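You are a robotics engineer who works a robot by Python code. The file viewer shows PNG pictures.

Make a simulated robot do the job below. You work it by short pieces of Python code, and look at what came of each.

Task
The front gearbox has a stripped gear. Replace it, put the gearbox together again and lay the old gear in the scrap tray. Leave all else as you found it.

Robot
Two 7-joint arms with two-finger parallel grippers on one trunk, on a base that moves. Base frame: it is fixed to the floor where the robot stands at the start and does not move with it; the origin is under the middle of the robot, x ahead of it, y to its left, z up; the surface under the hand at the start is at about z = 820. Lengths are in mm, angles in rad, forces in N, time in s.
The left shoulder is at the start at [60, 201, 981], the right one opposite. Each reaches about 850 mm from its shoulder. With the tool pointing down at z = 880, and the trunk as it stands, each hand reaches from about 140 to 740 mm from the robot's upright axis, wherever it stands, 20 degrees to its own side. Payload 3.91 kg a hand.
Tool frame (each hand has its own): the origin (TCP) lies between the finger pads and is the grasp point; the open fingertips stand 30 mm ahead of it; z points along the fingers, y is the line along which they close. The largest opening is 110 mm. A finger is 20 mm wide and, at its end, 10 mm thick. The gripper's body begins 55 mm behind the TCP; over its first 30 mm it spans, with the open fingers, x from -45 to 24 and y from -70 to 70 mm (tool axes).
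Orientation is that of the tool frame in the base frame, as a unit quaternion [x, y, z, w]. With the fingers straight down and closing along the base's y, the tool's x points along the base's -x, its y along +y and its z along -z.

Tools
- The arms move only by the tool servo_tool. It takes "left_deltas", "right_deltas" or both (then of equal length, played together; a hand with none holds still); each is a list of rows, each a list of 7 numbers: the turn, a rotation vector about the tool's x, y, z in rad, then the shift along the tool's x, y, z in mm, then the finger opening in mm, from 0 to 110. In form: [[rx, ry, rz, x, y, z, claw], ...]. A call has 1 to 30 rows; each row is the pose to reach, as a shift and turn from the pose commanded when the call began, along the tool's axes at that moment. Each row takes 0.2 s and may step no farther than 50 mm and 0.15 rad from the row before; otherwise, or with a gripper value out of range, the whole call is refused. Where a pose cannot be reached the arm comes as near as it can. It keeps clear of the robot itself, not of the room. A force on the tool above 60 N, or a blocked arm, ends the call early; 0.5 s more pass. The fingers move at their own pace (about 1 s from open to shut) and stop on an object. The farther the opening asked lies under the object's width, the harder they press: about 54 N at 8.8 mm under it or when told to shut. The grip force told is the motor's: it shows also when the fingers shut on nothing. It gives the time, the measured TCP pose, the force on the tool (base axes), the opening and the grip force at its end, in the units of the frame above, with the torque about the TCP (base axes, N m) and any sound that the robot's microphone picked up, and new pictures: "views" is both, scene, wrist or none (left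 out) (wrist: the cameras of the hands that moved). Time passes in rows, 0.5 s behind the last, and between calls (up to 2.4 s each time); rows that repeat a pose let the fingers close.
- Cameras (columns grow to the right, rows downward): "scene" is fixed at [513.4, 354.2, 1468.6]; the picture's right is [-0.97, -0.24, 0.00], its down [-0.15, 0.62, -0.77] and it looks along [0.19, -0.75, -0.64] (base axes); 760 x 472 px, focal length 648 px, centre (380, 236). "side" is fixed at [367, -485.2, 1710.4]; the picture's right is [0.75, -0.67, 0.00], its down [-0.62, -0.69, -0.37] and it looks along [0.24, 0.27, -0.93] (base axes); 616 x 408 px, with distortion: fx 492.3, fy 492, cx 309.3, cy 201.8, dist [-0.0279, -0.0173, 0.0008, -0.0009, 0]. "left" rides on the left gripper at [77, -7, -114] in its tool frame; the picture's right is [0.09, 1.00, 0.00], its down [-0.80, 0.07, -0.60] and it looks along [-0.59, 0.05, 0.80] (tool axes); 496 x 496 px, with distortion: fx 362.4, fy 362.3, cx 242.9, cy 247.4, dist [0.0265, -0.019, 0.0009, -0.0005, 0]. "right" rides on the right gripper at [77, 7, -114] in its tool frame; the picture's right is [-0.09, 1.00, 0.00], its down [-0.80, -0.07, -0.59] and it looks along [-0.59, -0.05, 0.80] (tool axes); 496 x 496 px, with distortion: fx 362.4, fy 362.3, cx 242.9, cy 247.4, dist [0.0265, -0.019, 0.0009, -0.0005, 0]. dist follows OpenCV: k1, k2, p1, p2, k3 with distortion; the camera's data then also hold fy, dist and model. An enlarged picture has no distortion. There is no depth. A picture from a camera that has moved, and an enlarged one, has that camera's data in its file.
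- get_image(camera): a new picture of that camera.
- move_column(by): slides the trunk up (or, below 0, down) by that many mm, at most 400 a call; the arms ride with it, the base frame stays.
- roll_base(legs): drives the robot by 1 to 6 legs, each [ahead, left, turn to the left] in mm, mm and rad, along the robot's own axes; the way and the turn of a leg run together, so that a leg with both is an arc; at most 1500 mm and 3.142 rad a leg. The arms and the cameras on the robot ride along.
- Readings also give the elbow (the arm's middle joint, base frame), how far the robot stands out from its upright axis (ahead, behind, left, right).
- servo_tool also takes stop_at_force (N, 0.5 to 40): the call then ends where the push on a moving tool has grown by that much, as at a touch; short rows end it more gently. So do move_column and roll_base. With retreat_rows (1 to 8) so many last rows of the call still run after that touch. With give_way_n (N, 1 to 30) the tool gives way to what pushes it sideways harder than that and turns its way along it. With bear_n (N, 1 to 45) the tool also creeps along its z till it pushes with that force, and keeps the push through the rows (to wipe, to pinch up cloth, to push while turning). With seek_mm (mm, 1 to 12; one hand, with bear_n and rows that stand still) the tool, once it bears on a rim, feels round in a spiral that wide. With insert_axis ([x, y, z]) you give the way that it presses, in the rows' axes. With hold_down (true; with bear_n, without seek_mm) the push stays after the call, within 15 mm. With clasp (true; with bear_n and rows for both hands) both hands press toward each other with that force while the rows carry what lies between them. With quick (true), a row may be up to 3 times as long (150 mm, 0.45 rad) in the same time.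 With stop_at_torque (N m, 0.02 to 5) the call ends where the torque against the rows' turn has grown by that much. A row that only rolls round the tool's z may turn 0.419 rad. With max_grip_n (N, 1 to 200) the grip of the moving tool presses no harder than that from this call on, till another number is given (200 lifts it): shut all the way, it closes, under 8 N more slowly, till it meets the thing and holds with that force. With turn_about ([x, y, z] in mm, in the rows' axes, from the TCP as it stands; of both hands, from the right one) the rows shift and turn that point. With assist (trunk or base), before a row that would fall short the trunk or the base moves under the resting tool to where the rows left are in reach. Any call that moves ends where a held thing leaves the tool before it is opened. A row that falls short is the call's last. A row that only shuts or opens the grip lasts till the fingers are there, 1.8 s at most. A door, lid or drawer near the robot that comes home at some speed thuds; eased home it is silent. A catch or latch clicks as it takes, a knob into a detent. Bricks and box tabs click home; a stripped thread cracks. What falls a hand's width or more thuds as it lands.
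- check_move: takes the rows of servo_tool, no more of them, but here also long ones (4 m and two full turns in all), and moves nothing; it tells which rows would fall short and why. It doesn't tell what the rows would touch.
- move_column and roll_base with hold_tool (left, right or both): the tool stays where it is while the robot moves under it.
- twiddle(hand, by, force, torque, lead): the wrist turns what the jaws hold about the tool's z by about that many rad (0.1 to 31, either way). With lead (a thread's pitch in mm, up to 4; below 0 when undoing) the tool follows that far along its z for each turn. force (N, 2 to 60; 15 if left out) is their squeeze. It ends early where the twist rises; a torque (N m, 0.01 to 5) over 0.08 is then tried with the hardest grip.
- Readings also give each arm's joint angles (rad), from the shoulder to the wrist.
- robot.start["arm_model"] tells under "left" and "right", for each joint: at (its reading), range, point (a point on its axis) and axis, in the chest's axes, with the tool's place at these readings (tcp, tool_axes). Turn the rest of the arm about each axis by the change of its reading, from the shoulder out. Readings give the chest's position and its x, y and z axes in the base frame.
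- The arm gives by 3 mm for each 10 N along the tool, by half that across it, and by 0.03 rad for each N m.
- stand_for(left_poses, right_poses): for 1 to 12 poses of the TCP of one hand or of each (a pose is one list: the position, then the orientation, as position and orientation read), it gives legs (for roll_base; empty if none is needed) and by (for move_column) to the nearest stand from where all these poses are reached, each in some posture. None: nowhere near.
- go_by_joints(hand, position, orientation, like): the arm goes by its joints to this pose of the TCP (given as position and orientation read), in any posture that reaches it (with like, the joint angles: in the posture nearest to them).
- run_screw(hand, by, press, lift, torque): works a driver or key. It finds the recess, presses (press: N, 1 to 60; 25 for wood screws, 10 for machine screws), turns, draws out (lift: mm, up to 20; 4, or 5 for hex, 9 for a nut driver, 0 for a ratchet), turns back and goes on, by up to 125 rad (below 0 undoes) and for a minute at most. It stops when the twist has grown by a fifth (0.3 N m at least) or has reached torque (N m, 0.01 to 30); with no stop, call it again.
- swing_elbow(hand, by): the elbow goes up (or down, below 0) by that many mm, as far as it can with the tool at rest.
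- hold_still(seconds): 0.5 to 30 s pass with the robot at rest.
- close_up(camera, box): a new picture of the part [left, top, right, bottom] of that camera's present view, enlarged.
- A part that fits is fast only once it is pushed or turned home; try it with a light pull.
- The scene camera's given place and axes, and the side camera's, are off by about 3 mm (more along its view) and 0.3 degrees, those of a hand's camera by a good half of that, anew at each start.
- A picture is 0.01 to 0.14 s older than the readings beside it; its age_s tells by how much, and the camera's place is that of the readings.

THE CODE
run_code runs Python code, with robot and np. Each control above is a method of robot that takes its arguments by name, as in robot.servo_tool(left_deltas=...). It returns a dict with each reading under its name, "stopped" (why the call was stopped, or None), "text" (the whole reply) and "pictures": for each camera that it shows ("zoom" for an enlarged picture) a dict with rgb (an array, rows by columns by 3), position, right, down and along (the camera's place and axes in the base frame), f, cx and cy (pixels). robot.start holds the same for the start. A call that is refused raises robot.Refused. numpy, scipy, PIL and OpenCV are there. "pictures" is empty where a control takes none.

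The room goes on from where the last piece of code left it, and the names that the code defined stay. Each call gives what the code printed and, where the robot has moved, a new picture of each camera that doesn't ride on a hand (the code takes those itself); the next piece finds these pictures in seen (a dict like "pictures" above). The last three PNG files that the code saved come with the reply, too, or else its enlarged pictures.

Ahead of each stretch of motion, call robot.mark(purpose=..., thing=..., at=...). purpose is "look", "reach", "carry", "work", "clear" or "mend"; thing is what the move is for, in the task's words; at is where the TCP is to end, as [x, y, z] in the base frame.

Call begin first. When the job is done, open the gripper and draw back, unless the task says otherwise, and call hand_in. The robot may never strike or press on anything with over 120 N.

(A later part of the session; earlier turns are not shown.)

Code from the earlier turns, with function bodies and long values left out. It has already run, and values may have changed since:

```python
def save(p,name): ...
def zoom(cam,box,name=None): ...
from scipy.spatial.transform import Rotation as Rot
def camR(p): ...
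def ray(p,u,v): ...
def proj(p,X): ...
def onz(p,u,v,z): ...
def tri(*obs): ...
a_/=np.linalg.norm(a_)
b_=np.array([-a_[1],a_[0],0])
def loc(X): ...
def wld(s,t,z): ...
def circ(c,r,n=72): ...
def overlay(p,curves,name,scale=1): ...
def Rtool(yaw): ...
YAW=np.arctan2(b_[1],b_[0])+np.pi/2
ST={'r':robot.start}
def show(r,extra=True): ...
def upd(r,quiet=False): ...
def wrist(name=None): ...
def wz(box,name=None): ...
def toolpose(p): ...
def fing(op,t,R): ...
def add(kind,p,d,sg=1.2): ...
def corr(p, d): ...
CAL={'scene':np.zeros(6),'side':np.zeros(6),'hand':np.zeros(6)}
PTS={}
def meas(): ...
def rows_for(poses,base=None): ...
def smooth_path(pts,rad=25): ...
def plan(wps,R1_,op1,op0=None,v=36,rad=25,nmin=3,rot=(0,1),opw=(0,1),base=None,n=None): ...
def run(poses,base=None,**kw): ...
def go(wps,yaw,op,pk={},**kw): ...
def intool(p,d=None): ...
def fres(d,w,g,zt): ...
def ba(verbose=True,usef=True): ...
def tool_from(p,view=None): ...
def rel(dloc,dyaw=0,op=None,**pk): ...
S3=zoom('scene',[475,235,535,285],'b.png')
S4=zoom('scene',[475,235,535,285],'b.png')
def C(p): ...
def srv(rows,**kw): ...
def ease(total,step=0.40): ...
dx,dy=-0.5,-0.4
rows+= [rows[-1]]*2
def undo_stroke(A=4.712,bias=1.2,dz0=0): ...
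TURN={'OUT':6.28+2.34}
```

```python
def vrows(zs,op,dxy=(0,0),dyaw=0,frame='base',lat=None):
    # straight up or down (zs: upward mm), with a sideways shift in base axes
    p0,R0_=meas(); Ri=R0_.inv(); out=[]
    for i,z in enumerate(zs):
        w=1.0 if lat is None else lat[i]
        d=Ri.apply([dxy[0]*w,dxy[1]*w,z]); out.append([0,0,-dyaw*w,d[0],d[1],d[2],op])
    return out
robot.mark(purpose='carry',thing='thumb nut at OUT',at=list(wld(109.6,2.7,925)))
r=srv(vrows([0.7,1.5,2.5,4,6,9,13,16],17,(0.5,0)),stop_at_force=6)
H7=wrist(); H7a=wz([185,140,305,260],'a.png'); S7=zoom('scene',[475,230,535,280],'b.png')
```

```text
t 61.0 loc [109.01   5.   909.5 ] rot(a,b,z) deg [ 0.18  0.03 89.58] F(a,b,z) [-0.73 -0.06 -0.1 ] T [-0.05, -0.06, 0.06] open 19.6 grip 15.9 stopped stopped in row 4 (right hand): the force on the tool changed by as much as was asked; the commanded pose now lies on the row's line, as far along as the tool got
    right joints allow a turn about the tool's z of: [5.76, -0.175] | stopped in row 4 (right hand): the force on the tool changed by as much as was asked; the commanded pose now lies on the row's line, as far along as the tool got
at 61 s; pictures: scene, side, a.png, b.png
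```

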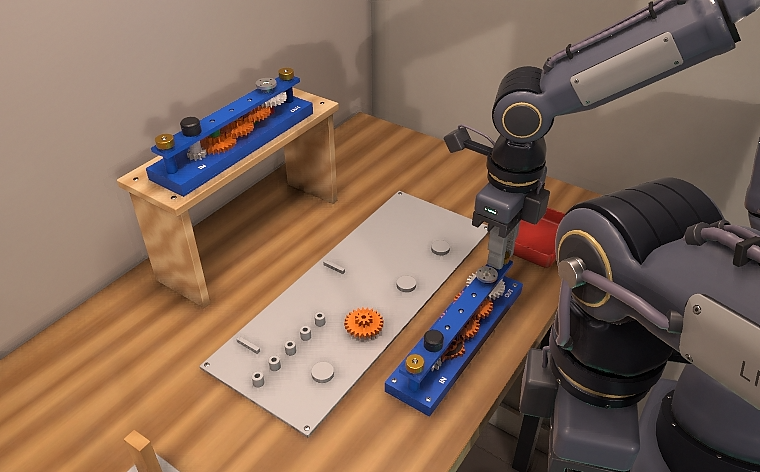

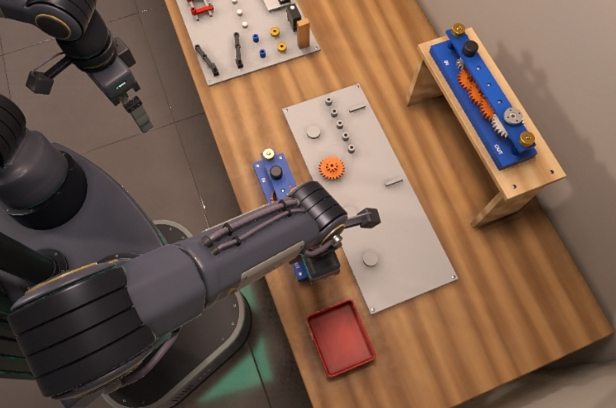

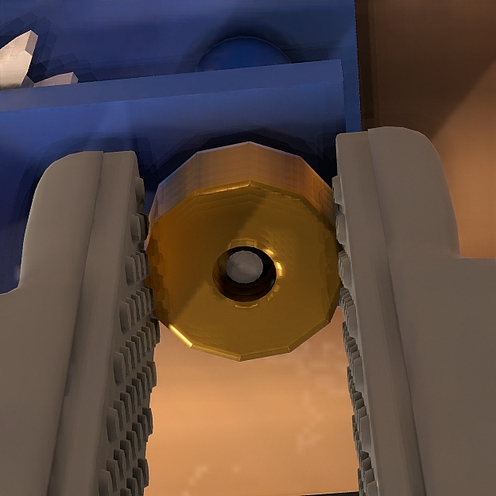

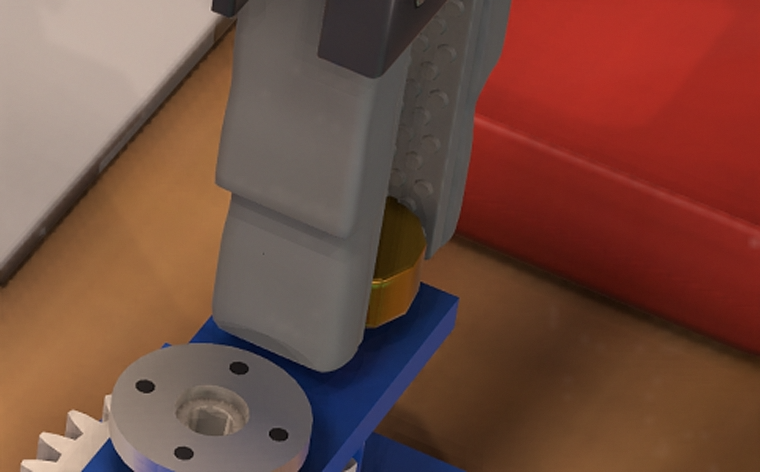

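```python
robot.mark(purpose='work',thing='thumb nut at OUT',at=list(wld(109.6,2.7,912)))
for i in range(3):
    r=undo_stroke(bias=2.0,dz0=(-2.0 if i==0 else 0)); TURN['OUT']+=4.712
    if r['stopped'] or r['right_mean force'][2]>-2.0: break
print(TURN)
H8=wrist(); H8a=wz([185,140,305,260],'a.png'); S8=zoom('scene',[475,230,535,280],'b.png')
```

```text
t 68.2 loc [109.86   3.29 906.9 ] rot(a,b,z) deg [ 0.04  0.28 89.22] F(a,b,z) [ 1.58 -1.65 -7.1 ] T [-0.05, 0.03, 0.03] open 19.6 grip 16.2 stopped None
    right_mean force: [-1.7, -0.51, -6.1] | right joints allow a turn about the tool's z of: [5.76, -0.175]
t 76.0 loc [108.61   2.93 911.1 ] rot(a,b,z) deg [-0.1   0.07 89.34] F(a,b,z) [ 2.19 -1.   -1.3 ] T [-0.04, 0.04, 0.02] open 19.6 grip 15.8 stopped None
    right_mean force: [-0.87, -1.59, -0.37] | right joints allow a turn about the tool's z of: [5.76, -0.175]
{'OUT': 27.468}
at 76 s; pictures: scene, side, a.png, b.png
```

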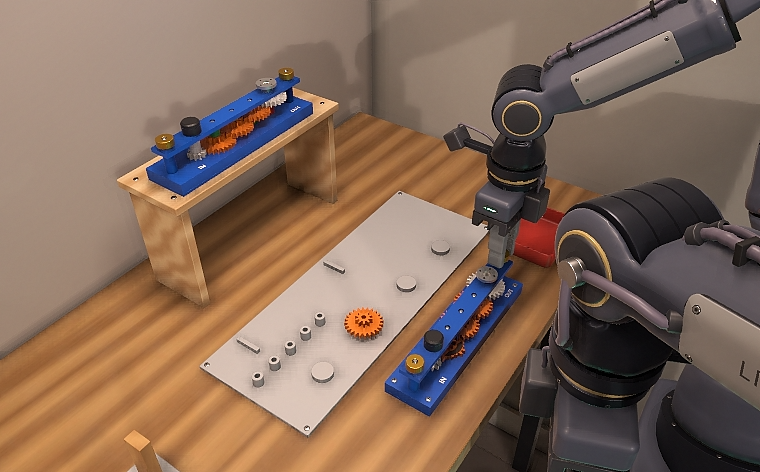

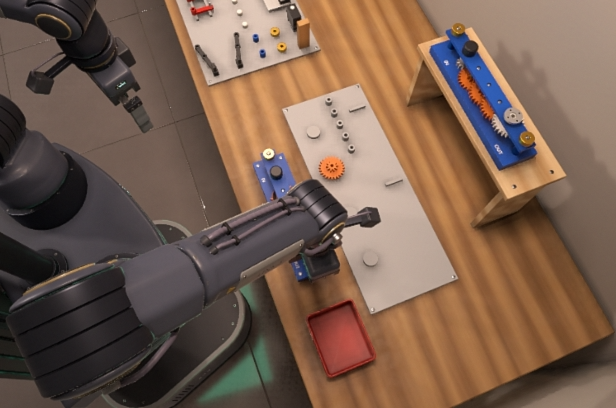

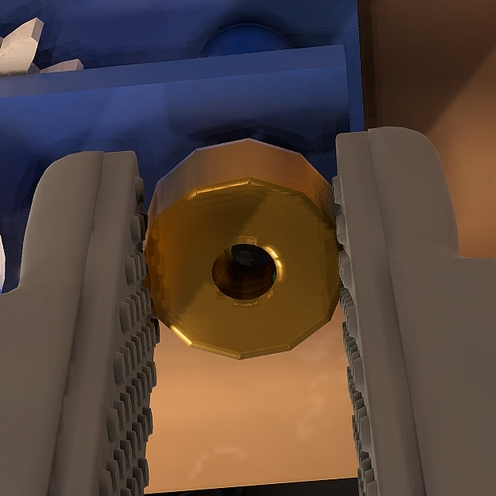

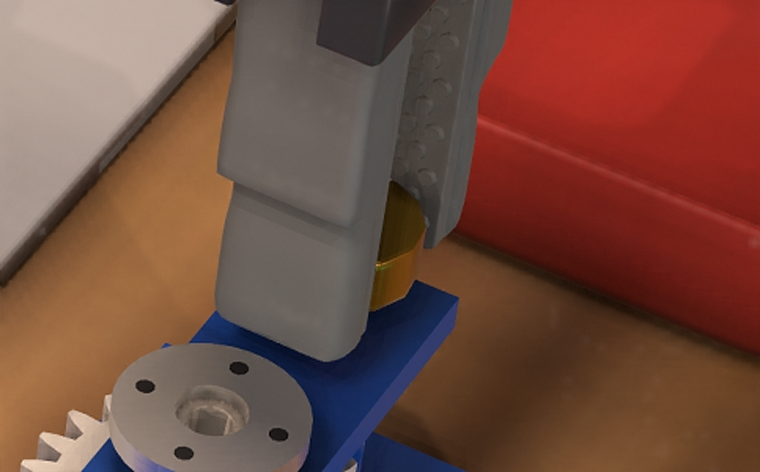

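```python
robot.mark(purpose='carry',thing='thumb nut at OUT',at=list(wld(109.6,2.7,930)))
r=srv(vrows([1,2.5,5,9,14,18],17),stop_at_force=6)
H9=wrist('c.png'); H9a=wz([185,140,305,260],'a.png'); S9=zoom('scene',[475,230,535,280],'b.png')
```

```text
t 77.6 loc [109.87   2.12 928.9 ] rot(a,b,z) deg [ 0.14  0.21 89.11] F(a,b,z) [-0.03  0.09 -0.6 ] T [-0.01, 0.01, 0.0] open 19.6 grip 16.1 stopped None
    right joints allow a turn about the tool's z of: [5.76, -0.175]
at 78 s; pictures: scene, side, c.png, a.png, b.png
```

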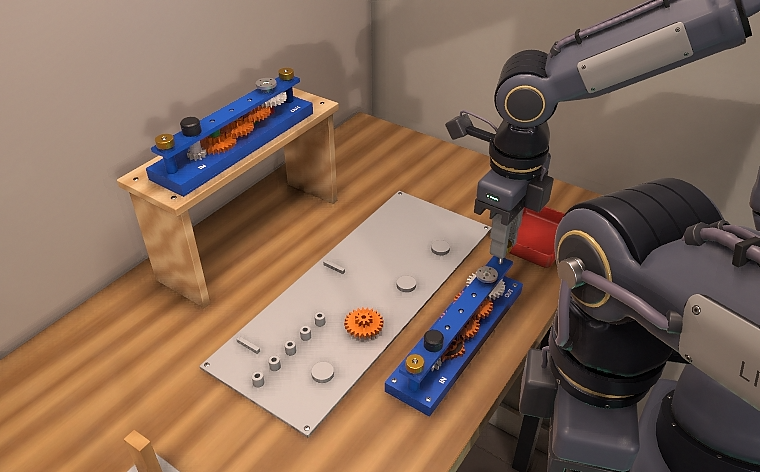

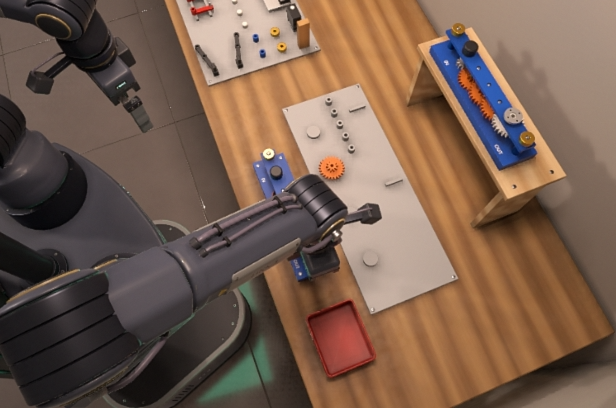

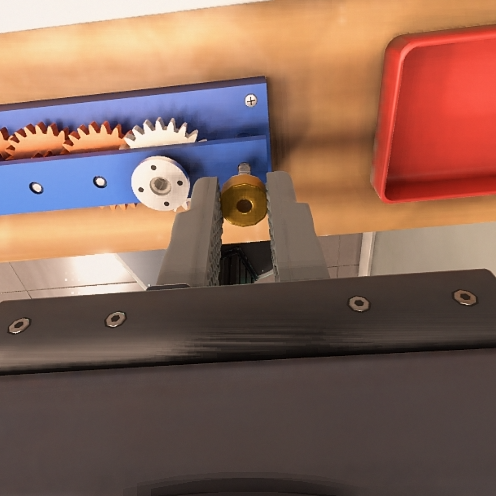

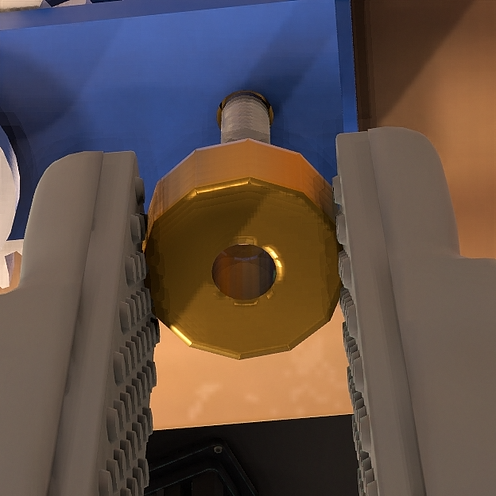

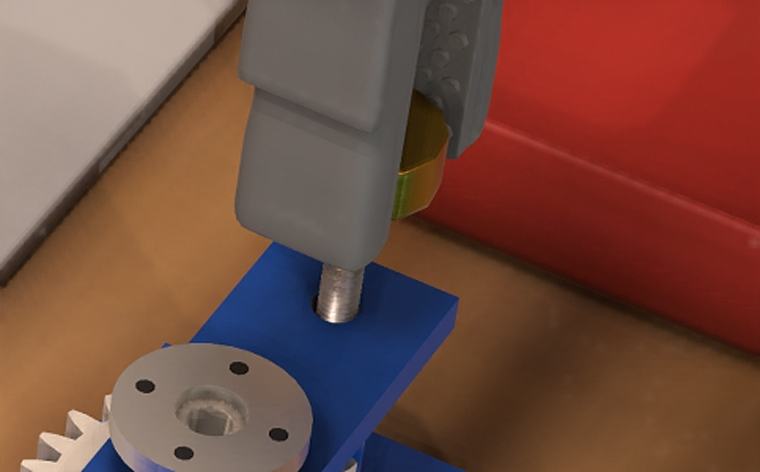

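```python
H9b=wz([120,145,202,227],'a.png'); H9c=wz([10,110,150,250],'b.png'); H9d=wz([190,60,290,160],'c.png')
```

```text
at 78 s; pictures: a.png, b.png, c.png
```

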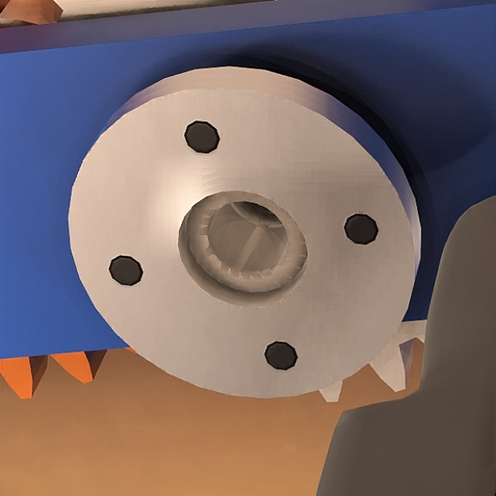

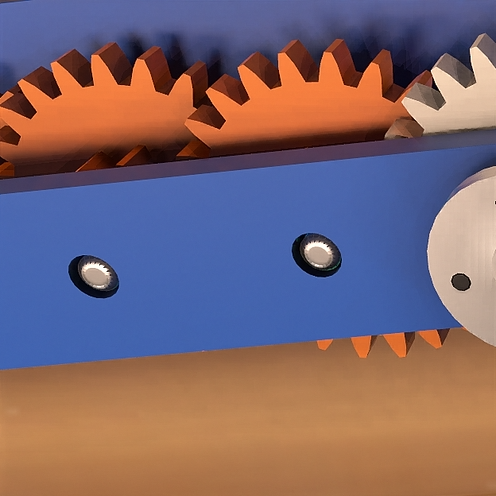

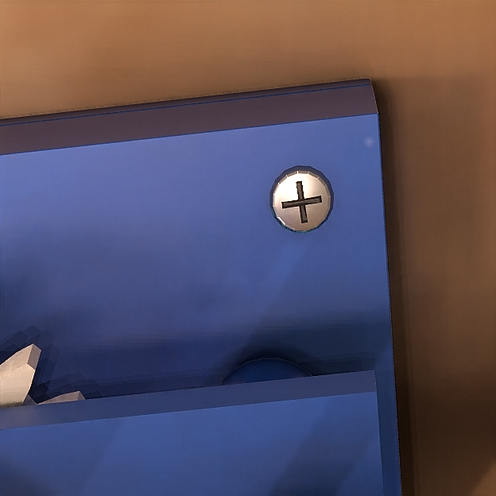

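```python
add('h9',H9c,dict(p2=(95,272),p3=(317,252)))
add('h9',H9d,dict(scrD=(302,201)))
add('h9',H9b,dict(gF=(202,137),gO=(361,229),gN=(281,356),gI=(126,270)))
add('scene',S9,dict(gO=(239,368),gN=(279,434),gI=(184,453),gF=(145,386)))
ba()
tg=wld(185,110,866)
robot.mark(purpose='carry',thing='thumb nut at OUT',at=list(wld(185,110,857)))
r=go([wld(185,110,925),tg],YAW,17,pk=dict(rad=60))
HA=wrist('a.png'); SA=zoom('scene',[420,190,510,250],'b.png')
```

```text
cost 39.480020134720654 n 81 FP [ 9.59  0.62 30.07]
scene [-0.07 -0.1  -0.08] [-1.69  1.23 -1.54]
side [-0.04  0.09  0.06] [ 0.83 -0.14 -1.57]
hand [-0.1   0.05 -0.05] [-0.54 -0.1  -2.26]
h0 [-0.01  0.02  0.  ] [ 0.12  0.04 -0.02]
h1 [ 0.09 -0.03 -0.06] [-0.2  -0.81 -0.21]
h2 [ 0.01 -0.1   0.06] [-0.68 -0.35 -0.15]
h3 [-0.1   0.04  0.  ] [0.29 1.06 0.24]
h9 [-0.01  0.03 -0.05] [-0.11  0.02  0.13]
c1 [-221.89  239.72  824.83] [2.04 1.85 2.79]
c2 [-222.65   76.19  824.27] [1.5  1.73 2.69]
c3 [220.94  76.19 826.59] [0.51 0.67 1.23]
c4 [221.9  239.5  823.93] [1.66 1.96 2.77]
fF [ 68.56  12.57 883.17] [0.4  0.38 0.85]
fI [ 58.61   2.52 883.19] [0.39 0.4  0.84]
fN [ 68.61  -7.53 883.3 ] [0.37 0.39 0.84]
fO [ 78.61   2.43 883.21] [0.38 0.37 0.85]
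gF [ 67.56  12.54 883.19] [0.37 0.39 0.79]
gI [ 58.43   1.66 883.17] [0.37 0.4  0.78]
gN [ 69.33  -7.51 883.25] [0.36 0.39 0.79]
gO [ 78.44   3.39 883.17] [0.36 0.38 0.79]
p1 [-34.67   2.52 871.15] [0.5  0.63 0.94]
p2 [ -0.48   2.52 870.73] [0.42 0.51 0.81]
p3 [ 34.03   2.55 871.11] [0.39 0.44 0.82]
pad1 [-151.93  109.61  831.71] [1.49 1.72 2.55]
pad2 [ 39.63 109.75 831.44] [0.8  0.87 1.39]
pad3 [134.99 109.64 831.33] [0.69 0.45 1.21]
sIN [-110.67    2.6   884.39] [0.59 0.8  1.  ]
sOUT [109.99   2.67 884.17] [0.36 0.3  0.83]
scrA [-116.68   26.56  837.51] [0.65 0.81 1.12]
scrB [-116.71  -21.54  837.02] [0.66 0.86 1.2 ]
scrC [116.19 -21.64 838.01] [0.36 0.33 0.94]
scrD [116.3   26.52 837.67] [0.37 0.33 0.99]
spare [-59.78 112.01 846.51] [0.77 0.72 1.22]
[]
t 81.6 loc [184.66 113.32 864.8 ] rot(a,b,z) deg [-0.22 -0.12  0.07] F(a,b,z) [-0.69 -0.15 -0.5 ] T [0.0, 0.0, -0.01] open 19.6 grip 16.6 stopped None
    right joints allow a turn about the tool's z of: [5.585, -1.571]
at 82 s; pictures: scene, side, a.png, b.png
```

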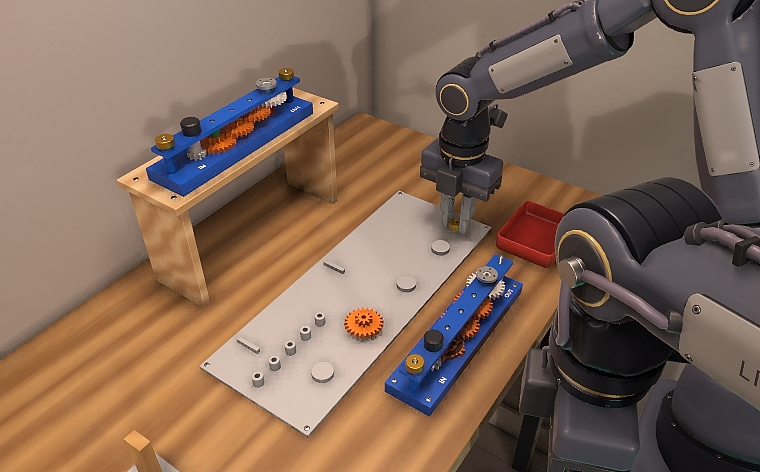

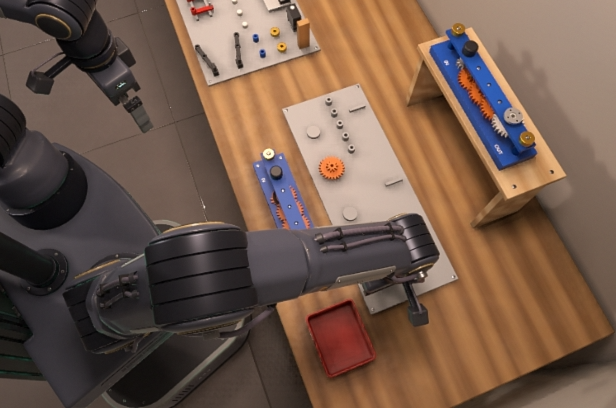

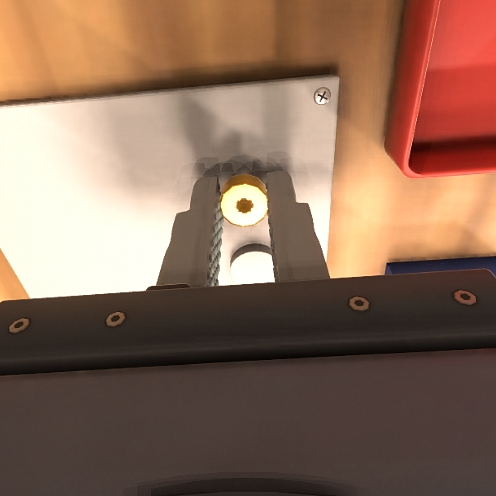

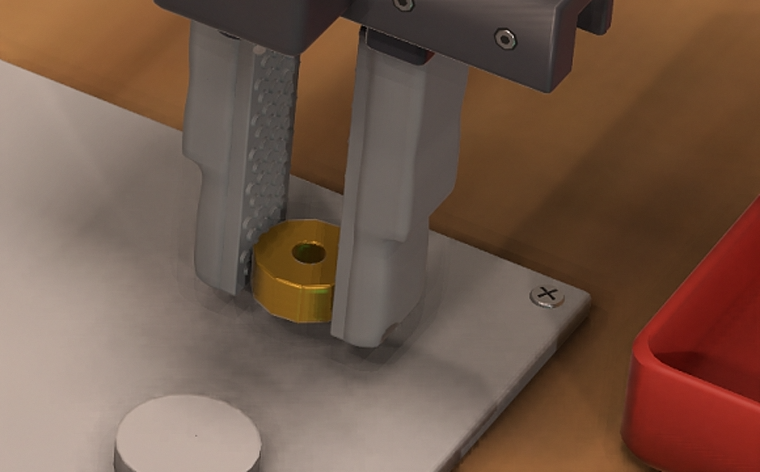

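```python
r=srv(vrows([-3,-5,-6.5,-8,-9.5,-11,-12.5],17),stop_at_force=3)
HB=wrist(); HBa=wz([230,50,350,170],'a.png'); SB=zoom('scene',[420,190,510,250],'b.png'); HBb=wz([185,140,305,260],'c.png')
t,R=tool_from(HB); print(loc(t))
```

```text
t 83.6 loc [183.02 111.43 857.4 ] rot(a,b,z) deg [-0.07 -0.09  0.07] F(a,b,z) [-0.8   0.13  0.1 ] T [-0.03, 0.0, 0.02] open 19.6 grip 16.8 stopped stopped in row 7 (right hand): the force on the tool changed by as much as was asked; the commanded pose now lies on the row's line, as far along as the tool got
    right joints allow a turn about the tool's z of: [5.585, -1.571] | stopped in row 7 (right hand): the force on the tool changed by as much as was asked; the commanded pose now lies on the row's line, as far along as the tool got
[184.02 111.84 858.41]
at 84 s; pictures: scene, side, a.png, b.png, c.png
```

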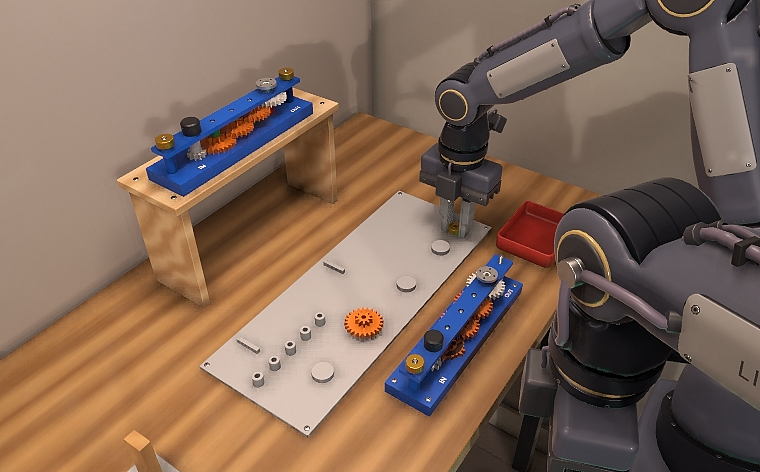

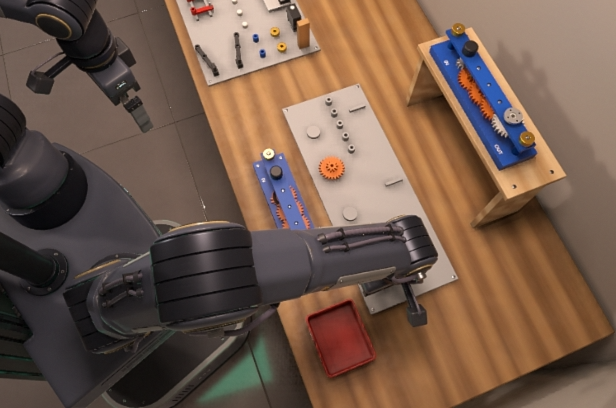

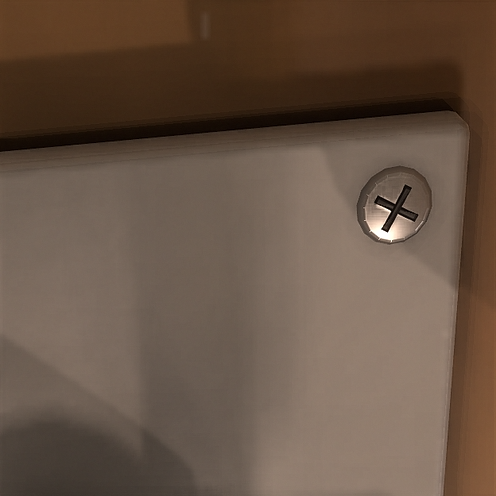

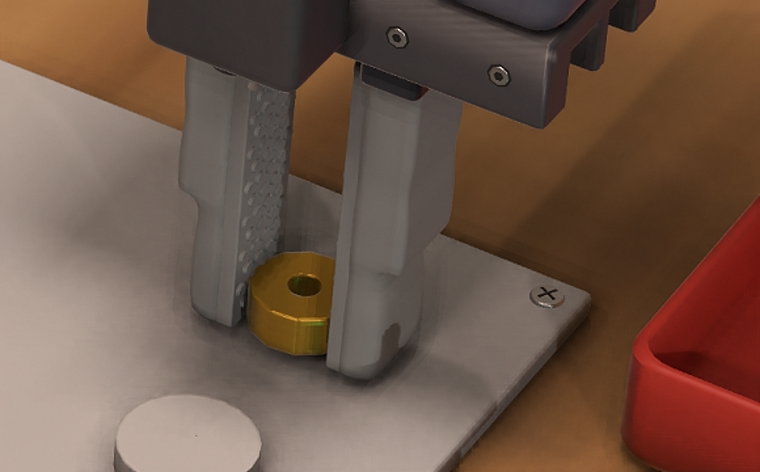

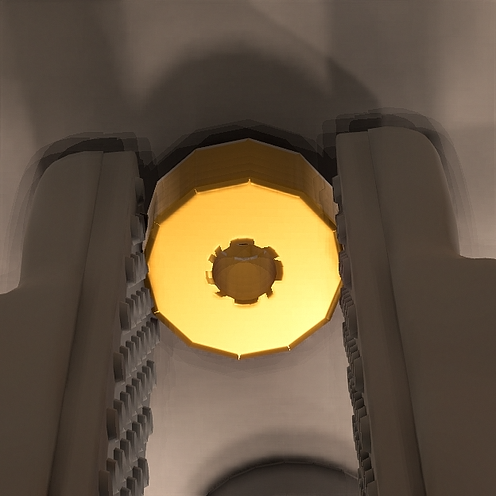

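```python
add('hB',HBa,dict(c3=(396,208)))
SPOT={'nutOUT':np.array([183.7,111.7,857.9])}
def release_and_go(op_rel,wps,yaw,op,up=None,pk={},**kw):
    p0,R0_=meas(); k=dict(rad=40,op0=op_rel,opw=(0.3,0.8),rot=(0.15,1)); k.update(pk)
    poses=[(p0,R0_,op_rel)]+plan(wps,Rtool(yaw),op,**k)
    return run(poses[:30],**kw)
def above(z): p=meas()[0].copy(); p[2]=z; return p
robot.mark(purpose='reach',thing='output flange',at=list(wld(68.5,2.5,905)))
r=release_and_go(29,[above(935),wld(68.5,2.5,935),wld(68.5,2.5,921)],YAW,38)
HC=wrist('a.png'); HCa=wz([185,120,305,240],'b.png'); SC_=zoom('scene',[455,235,525,300],'c.png')
t,R=tool_from(HC); print(loc(t))
```

```text
t 86.4 loc [ 69.51  -0.11 920.9 ] rot(a,b,z) deg [ 0.35 -0.1   0.32] F(a,b,z) [ 0.61 -0.2   0.3 ] T [0.02, 0.0, -0.03] open 38.0 grip 0.0 stopped None
    right joints allow a turn about the tool's z of: [4.189, -1.92]
[ 69.97   0.62 921.73]
at 86 s; pictures: scene, side, a.png, b.png, c.png
```

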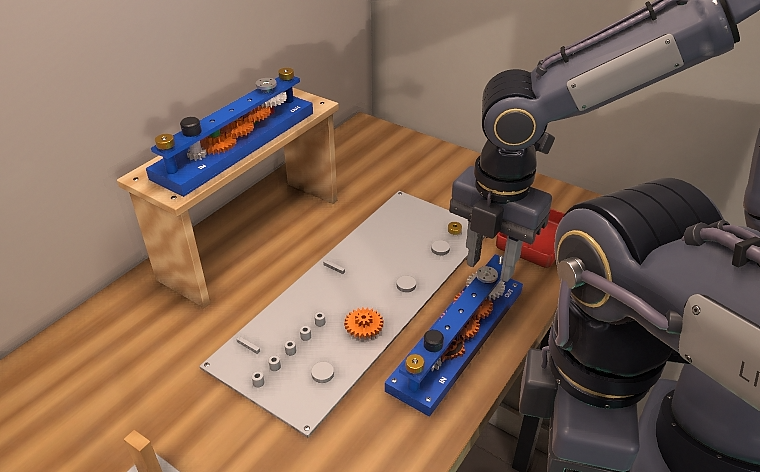

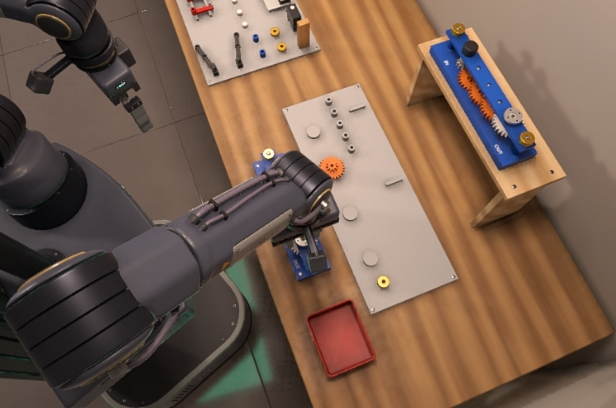

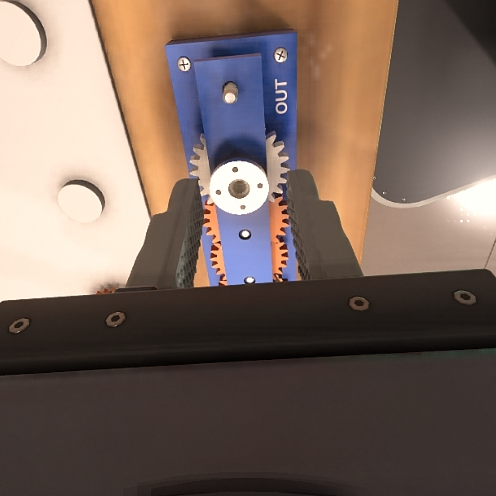

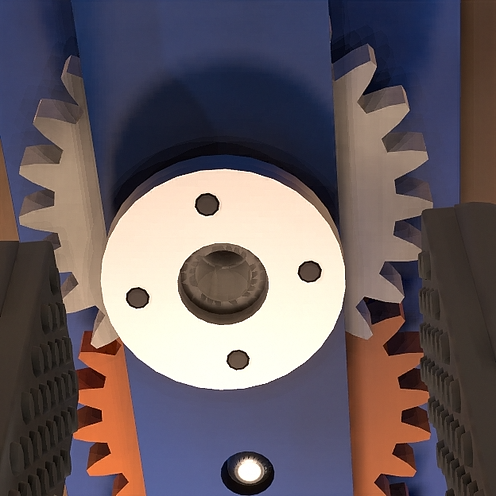

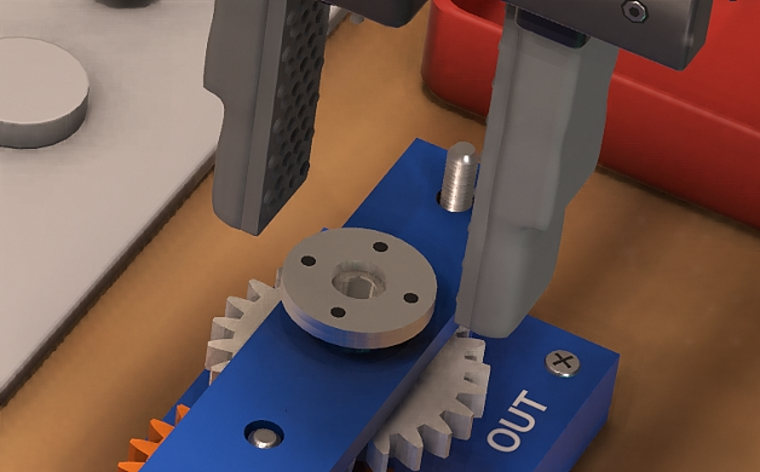

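```python
HCb=wz([170,30,295,155],'a.png'); HCc=wz([205,210,290,295],'b.png'); HCd=wz([0,0,125,235],'c.png')
```

```text
at 86 s; pictures: a.png, b.png, c.png
```

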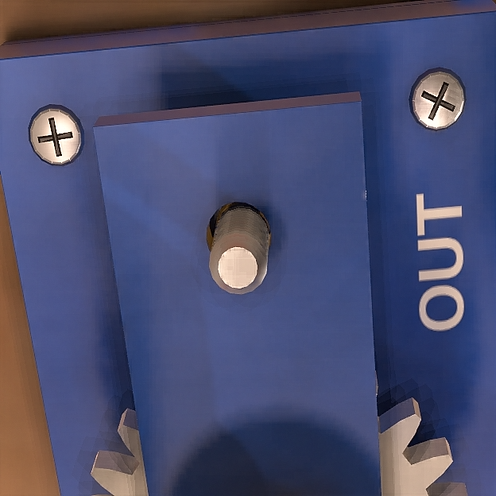

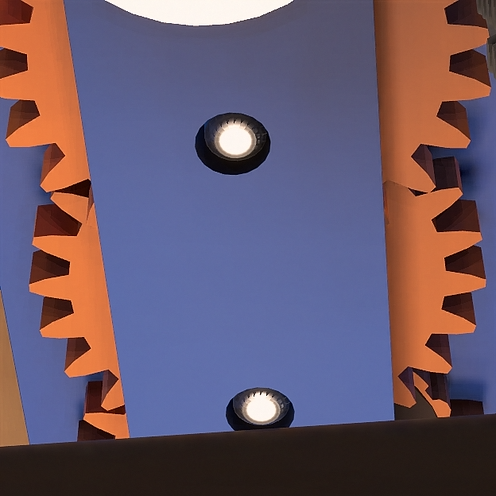

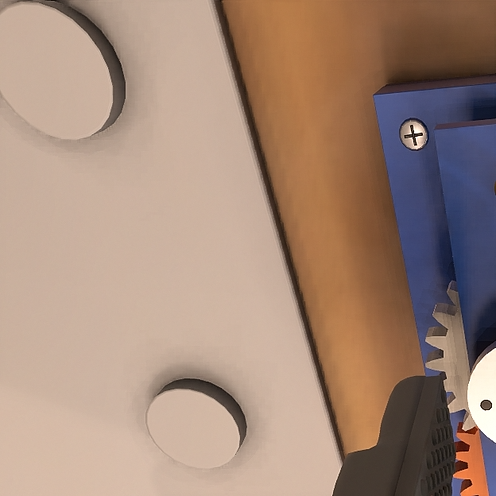

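```python
add('hC',HCb,dict(scrD=(55,137),scrC=(438,101),sOUT=(238,267)))
add('hC',HCa,dict(gO=(207,204),gN=(310,271),gI=(238,359),gF=(137,298)))
add('hC',HCc,dict(p3=(235,138),p2=(260,409)),3)
add('hC',HCd,dict(pad2=(193,429)),1.5)
add('scene',SC_,dict(scrC=(563,360),sOUT=(462,147)))
ba()
t,R=tool_from(HC,'hC'); FL=np.mean([PTS[k] for k in ('gO','gN','gI','gF')],0); print(loc(t),loc(FL),R.T@(FL-t))
def tilt(R): e=(Rot.from_matrix(R)*Rtool(YAW).inv()).as_rotvec(); return np.degrees([e@a_,e@b_,e[2]])
print(tilt(R))
tg=FL.copy(); tg[2]=905.5
poses=plan([tg],Rtool(YAW),34,base=(t,Rot.from_matrix(R)),n=4)
poses+=[(tg,Rtool(YAW),22)]
r=run(poses,base=(t,Rot.from_matrix(R)))
HD=wrist(); HDa=wz([185,140,305,260],'a.png'); SD_=zoom('scene',[455,235,525,300],'b.png')
```

```text
cost 52.61072634661699 n 107 FP [ 9.59  0.63 30.08]
scene [-0.06 -0.11 -0.02] [-1.72  1.4  -2.1 ]
side [-0.02  0.11  0.08] [ 0.66 -0.03 -2.06]
hand [-0.06  0.05 -0.05] [-0.55 -0.01 -2.28]
h0 [-0.01  0.02  0.  ] [ 0.11  0.06 -0.02]
h1 [ 0.07 -0.03 -0.06] [-0.2  -0.77 -0.11]
h2 [ 0.01 -0.11  0.07] [-0.72 -0.3  -0.04]
h3 [-0.12  0.05  0.  ] [0.25 1.13 0.29]
h9 [ 0.01  0.02 -0.07] [-0.2  -0.27  0.24]
hB [0.   0.01 0.  ] [ 0.09 -0.02 -0.03]
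hC [0.03 0.04 0.02] [ 0.37  0.1  -0.39]
c1 [-222.15  240.28  824.75] [1.95 1.8  2.74]
c2 [-223.     76.6   824.09] [1.45 1.68 2.65]
c3 [221.04  76.48 826.16] [0.35 0.39 0.84]
c4 [222.   239.85 823.69] [1.58 1.94 2.69]
fF [ 68.43  12.74 882.89] [0.33 0.35 0.76]
fI [ 58.47   2.68 882.9 ] [0.33 0.36 0.76]
fN [ 68.48  -7.38 883.  ] [0.32 0.35 0.76]
fO [ 78.49   2.6  882.92] [0.32 0.34 0.77]
gF [ 67.44  12.79 882.94] [0.29 0.33 0.68]
gI [ 58.31   1.88 882.85] [0.29 0.35 0.69]
gN [ 69.21  -7.3  882.93] [0.29 0.34 0.69]
gO [ 78.33   3.62 882.88] [0.28 0.32 0.68]
p1 [-34.89   2.74 870.9 ] [0.45 0.59 0.88]
p2 [ -0.68   2.7  870.45] [0.34 0.46 0.73]
p3 [ 33.87   2.71 870.71] [0.32 0.39 0.73]
pad1 [-152.2   110.01  831.53] [1.44 1.69 2.51]
pad2 [ 39.62 110.14 831.08] [0.64 0.52 1.06]
pad3 [134.96 109.9  831.03] [0.59 0.39 1.08]
sIN [-110.95    2.84  884.18] [0.54 0.74 0.95]
sOUT [110.02   2.71 884.34] [0.28 0.27 0.7 ]
scrA [-116.96   26.86  837.27] [0.59 0.76 1.05]
scrB [-117.02  -21.29  836.75] [0.61 0.8  1.14]
scrC [116.12 -21.52 837.72] [0.29 0.29 0.76]
scrD [116.12  26.77 837.31] [0.3  0.28 0.87]
spare [-59.97 112.35 846.31] [0.69 0.67 1.14]
[('hC', 'p3', array([-1.9,  2.6]))]
[ 70.16   0.14 922.05] [ 68.32   2.75 882.9 ] [-1.95 -2.45 39.16]
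[ 0.24 -0.18  0.25]
t 88.3 loc [ 68.66   3.31 903.8 ] rot(a,b,z) deg [-0.19  0.13 -0.25] F(a,b,z) [ 0.31 -0.84  1.  ] T [0.0, 0.02, 0.02] open 26.9 grip 27.3 stopped None
    right joints allow a turn about the tool's z of: [4.189, -1.92]
at 88 s; pictures: scene, side, a.png, b.png
```

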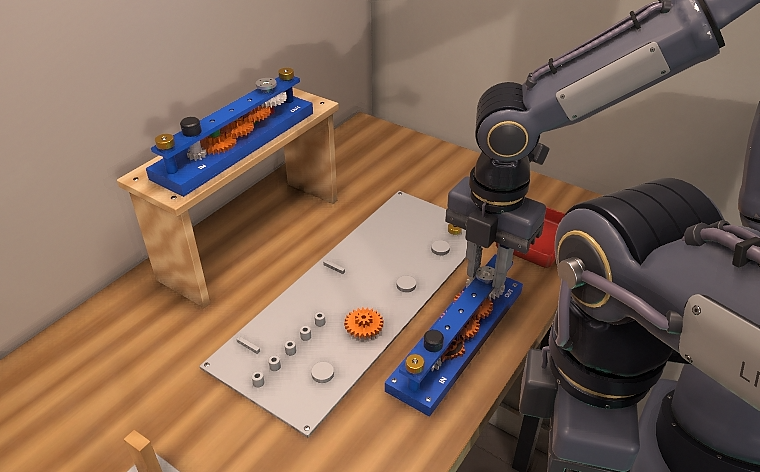

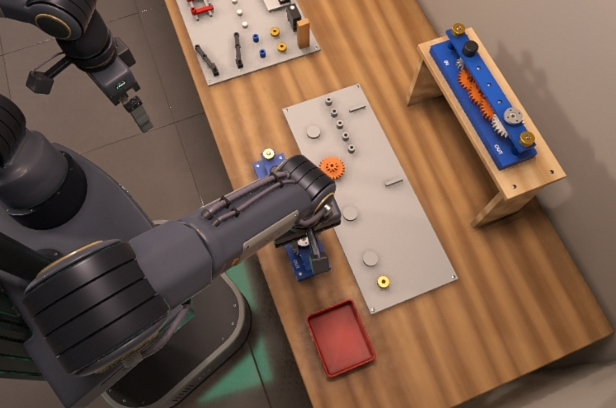

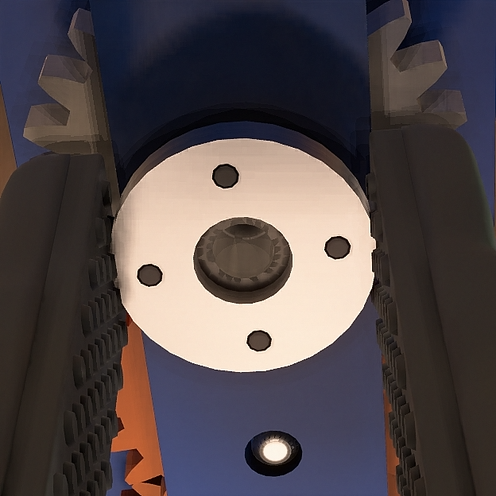

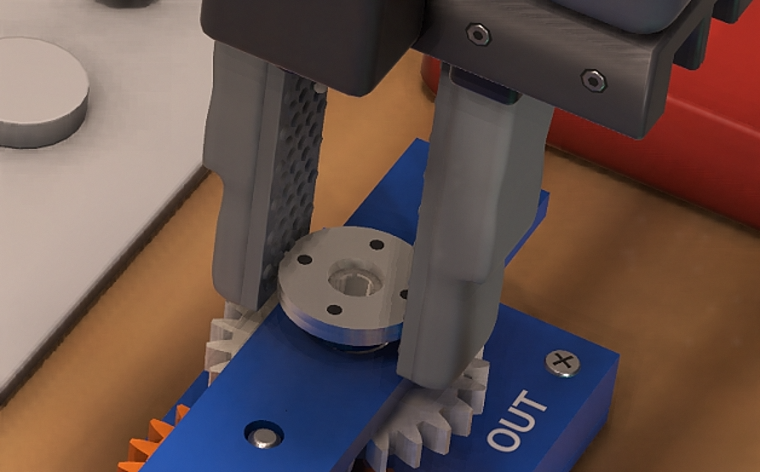

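```python
robot.mark(purpose='work',thing='output flange',at=list(wld(68.3,2.7,920)))
r=srv(vrows([1,2,3,4,5,6,7,8],22),stop_at_force=10)
HE=wrist(); HEa=wz([185,140,305,260],'a.png'); SE=zoom('scene',[455,235,525,300],'b.png'); zoom('scene',[380,240,540,400],'c.png');
```

```text
t 90.2 loc [ 67.95   5.5  912.3 ] rot(a,b,z) deg [-0.19  0.13 -0.25] F(a,b,z) [-0.3 -1.5  0.5] T [0.03, 0.0, -0.01] open 26.9 grip 27.3 stopped None
    right joints allow a turn about the tool's z of: [4.189, -1.92] | heard: pop
at 90 s; pictures: scene, side, a.png, b.png, c.png
```

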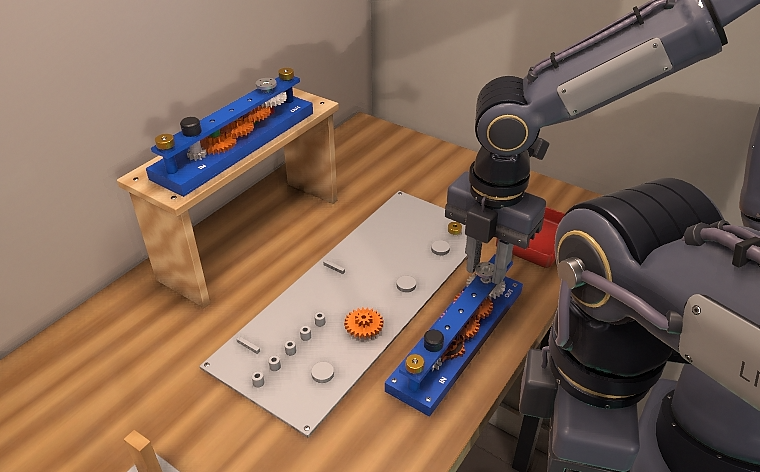

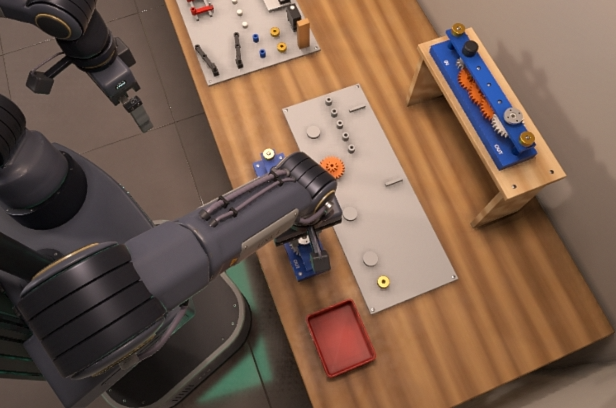

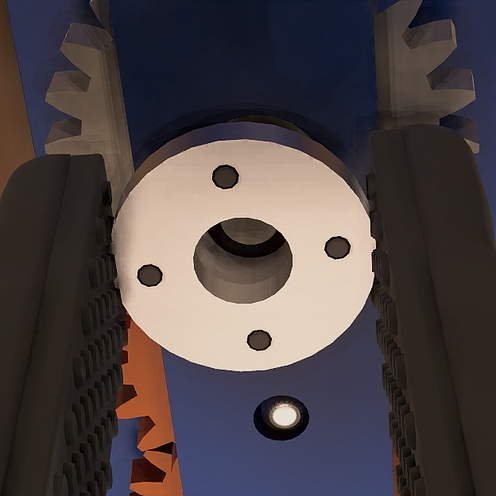

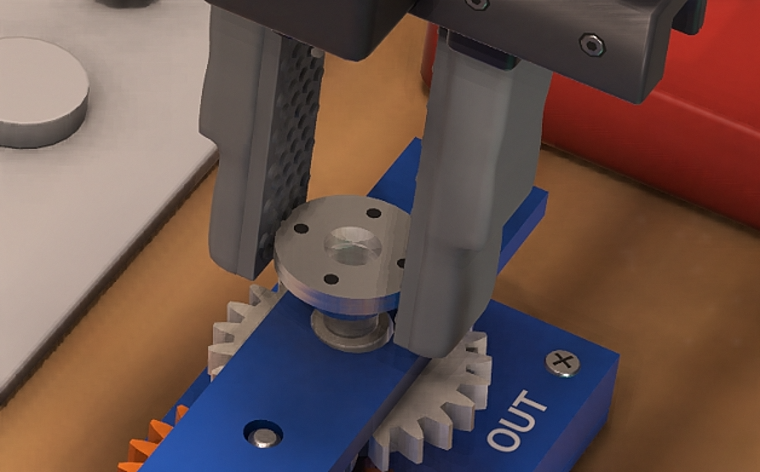

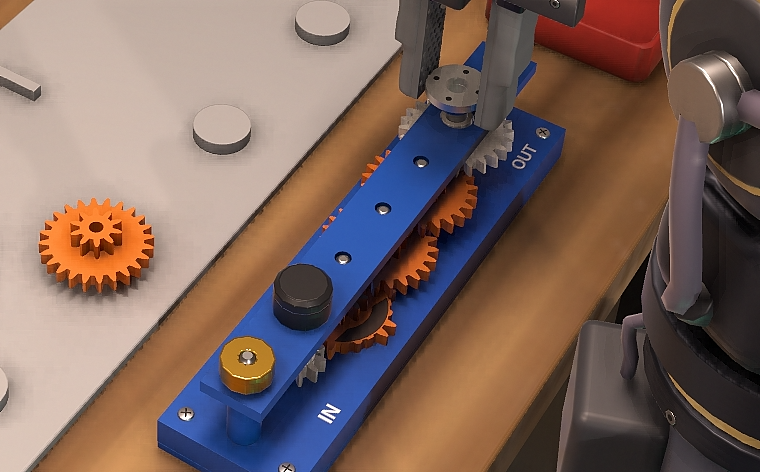

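```python
def set_down(z_exp,op,force=3,extra=5):
    h=meas()[0][2]-z_exp; zs=[]; z=0
    while z>-(h+extra):
        z-= 3 if z>-(h-4.5) else 1.5; zs.append(z)
    return srv(vrows(zs,op),stop_at_force=force)
robot.mark(purpose='carry',thing='output flange',at=list(wld(87,160,857)))
r=go([above(940),wld(87,160,930),wld(87,160,864)],YAW,22,pk=dict(rad=[18,45]))
r=set_down(857,22)
HF=wrist('c.png'); HFa=wz([185,140,305,260],'a.png'); SF=zoom('scene',[460,245,520,295],'b.png')
t,R=tool_from(HF); print(loc(t)); SPOT['flange']=(loc(t)+loc(meas()[0]))/2
```

```text
t 92.8 loc [ 87.7  157.34 864.7 ] rot(a,b,z) deg [ 0.07  0.09 -0.35] F(a,b,z) [-0.49 -0.4   0.6 ] T [-0.03, -0.03, 0.03] open 26.9 grip 26.9 stopped None
    right joints allow a turn about the tool's z of: [5.236, -1.92]
t 94.2 loc [ 86.15 158.05 858.4 ] rot(a,b,z) deg [ 0.22  0.12 -0.09] F(a,b,z) [ 0.   0.  -0.3] T [-0.02, 0.02, 0.01] open 26.9 grip 26.9 stopped stopped in row 4 (right hand): the force on the tool changed by as much as was asked; the commanded pose now lies on the row's line, as far along as the tool got
    right joints allow a turn about the tool's z of: [5.236, -1.92] | stopped in row 4 (right hand): the force on the tool changed by as much as was asked; the commanded pose now lies on the row's line, as far along as the tool got
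[ 86.68 159.57 858.84]
at 94 s; pictures: scene, side, c.png, a.png, b.png
```

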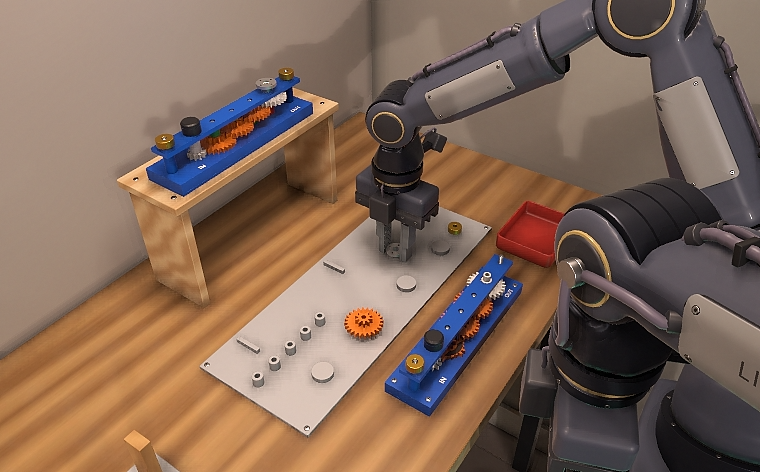

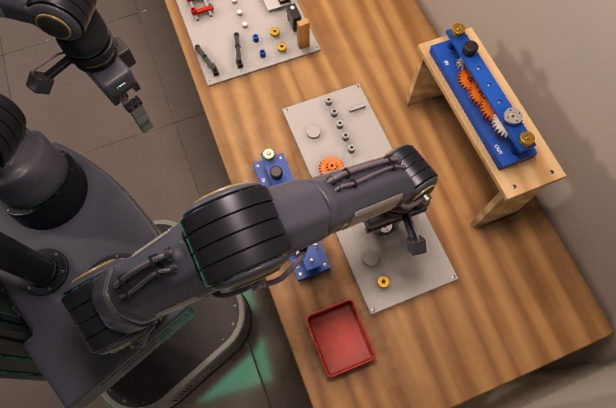

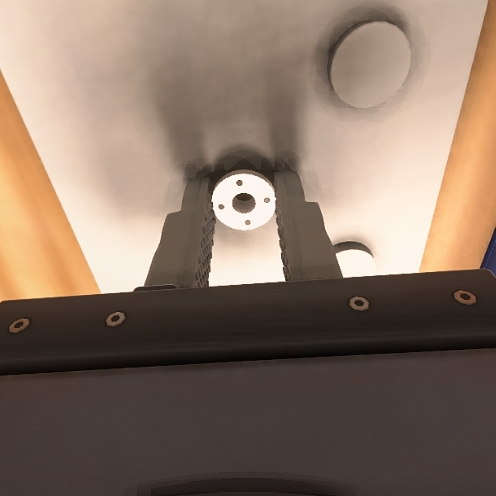

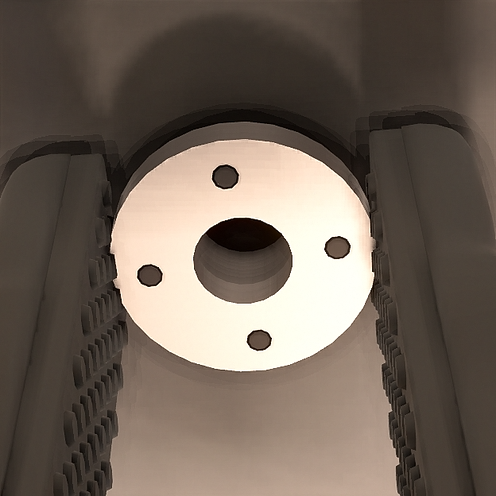

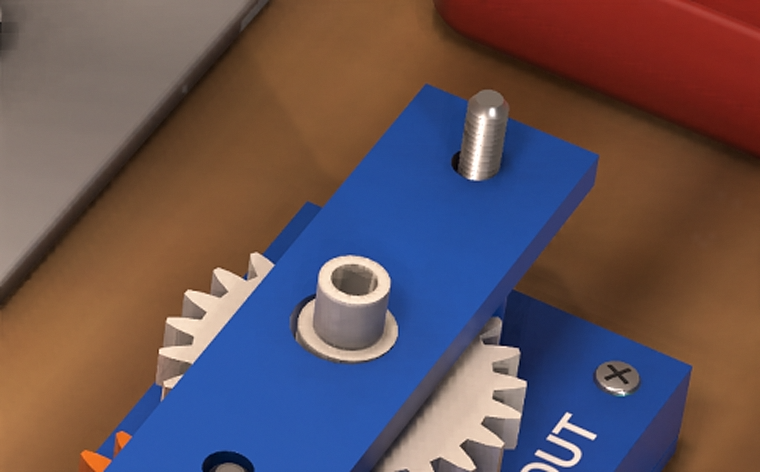

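```python
robot.mark(purpose='reach',thing='input knob',at=list(wld(-69.3,2.8,905.5)))
r=release_and_go(36,[above(935),wld(-69.3,2.8,940),wld(-69.3,2.8,923)],YAW,35)
HG=wrist('a.png'); HGa=wz([185,130,305,250],'b.png'); HGb=wz([170,0,300,130],'c.png')
t,R=tool_from(HG); print(loc(t),tilt(R))
```

```text
t 97.5 loc [-71.01   1.55 921.6 ] rot(a,b,z) deg [ 0.22 -0.29  0.22] F(a,b,z) [ 0.41 -0.81  0.8 ] T [-0.01, 0.04, 0.01] open 35.8 grip 0.1 stopped None
    right joints allow a turn about the tool's z of: [4.712, -2.443]
[-69.47   1.37 922.9 ] [ 0.08 -0.31  0.35]
at 98 s; pictures: scene, side, a.png, b.png, c.png
```

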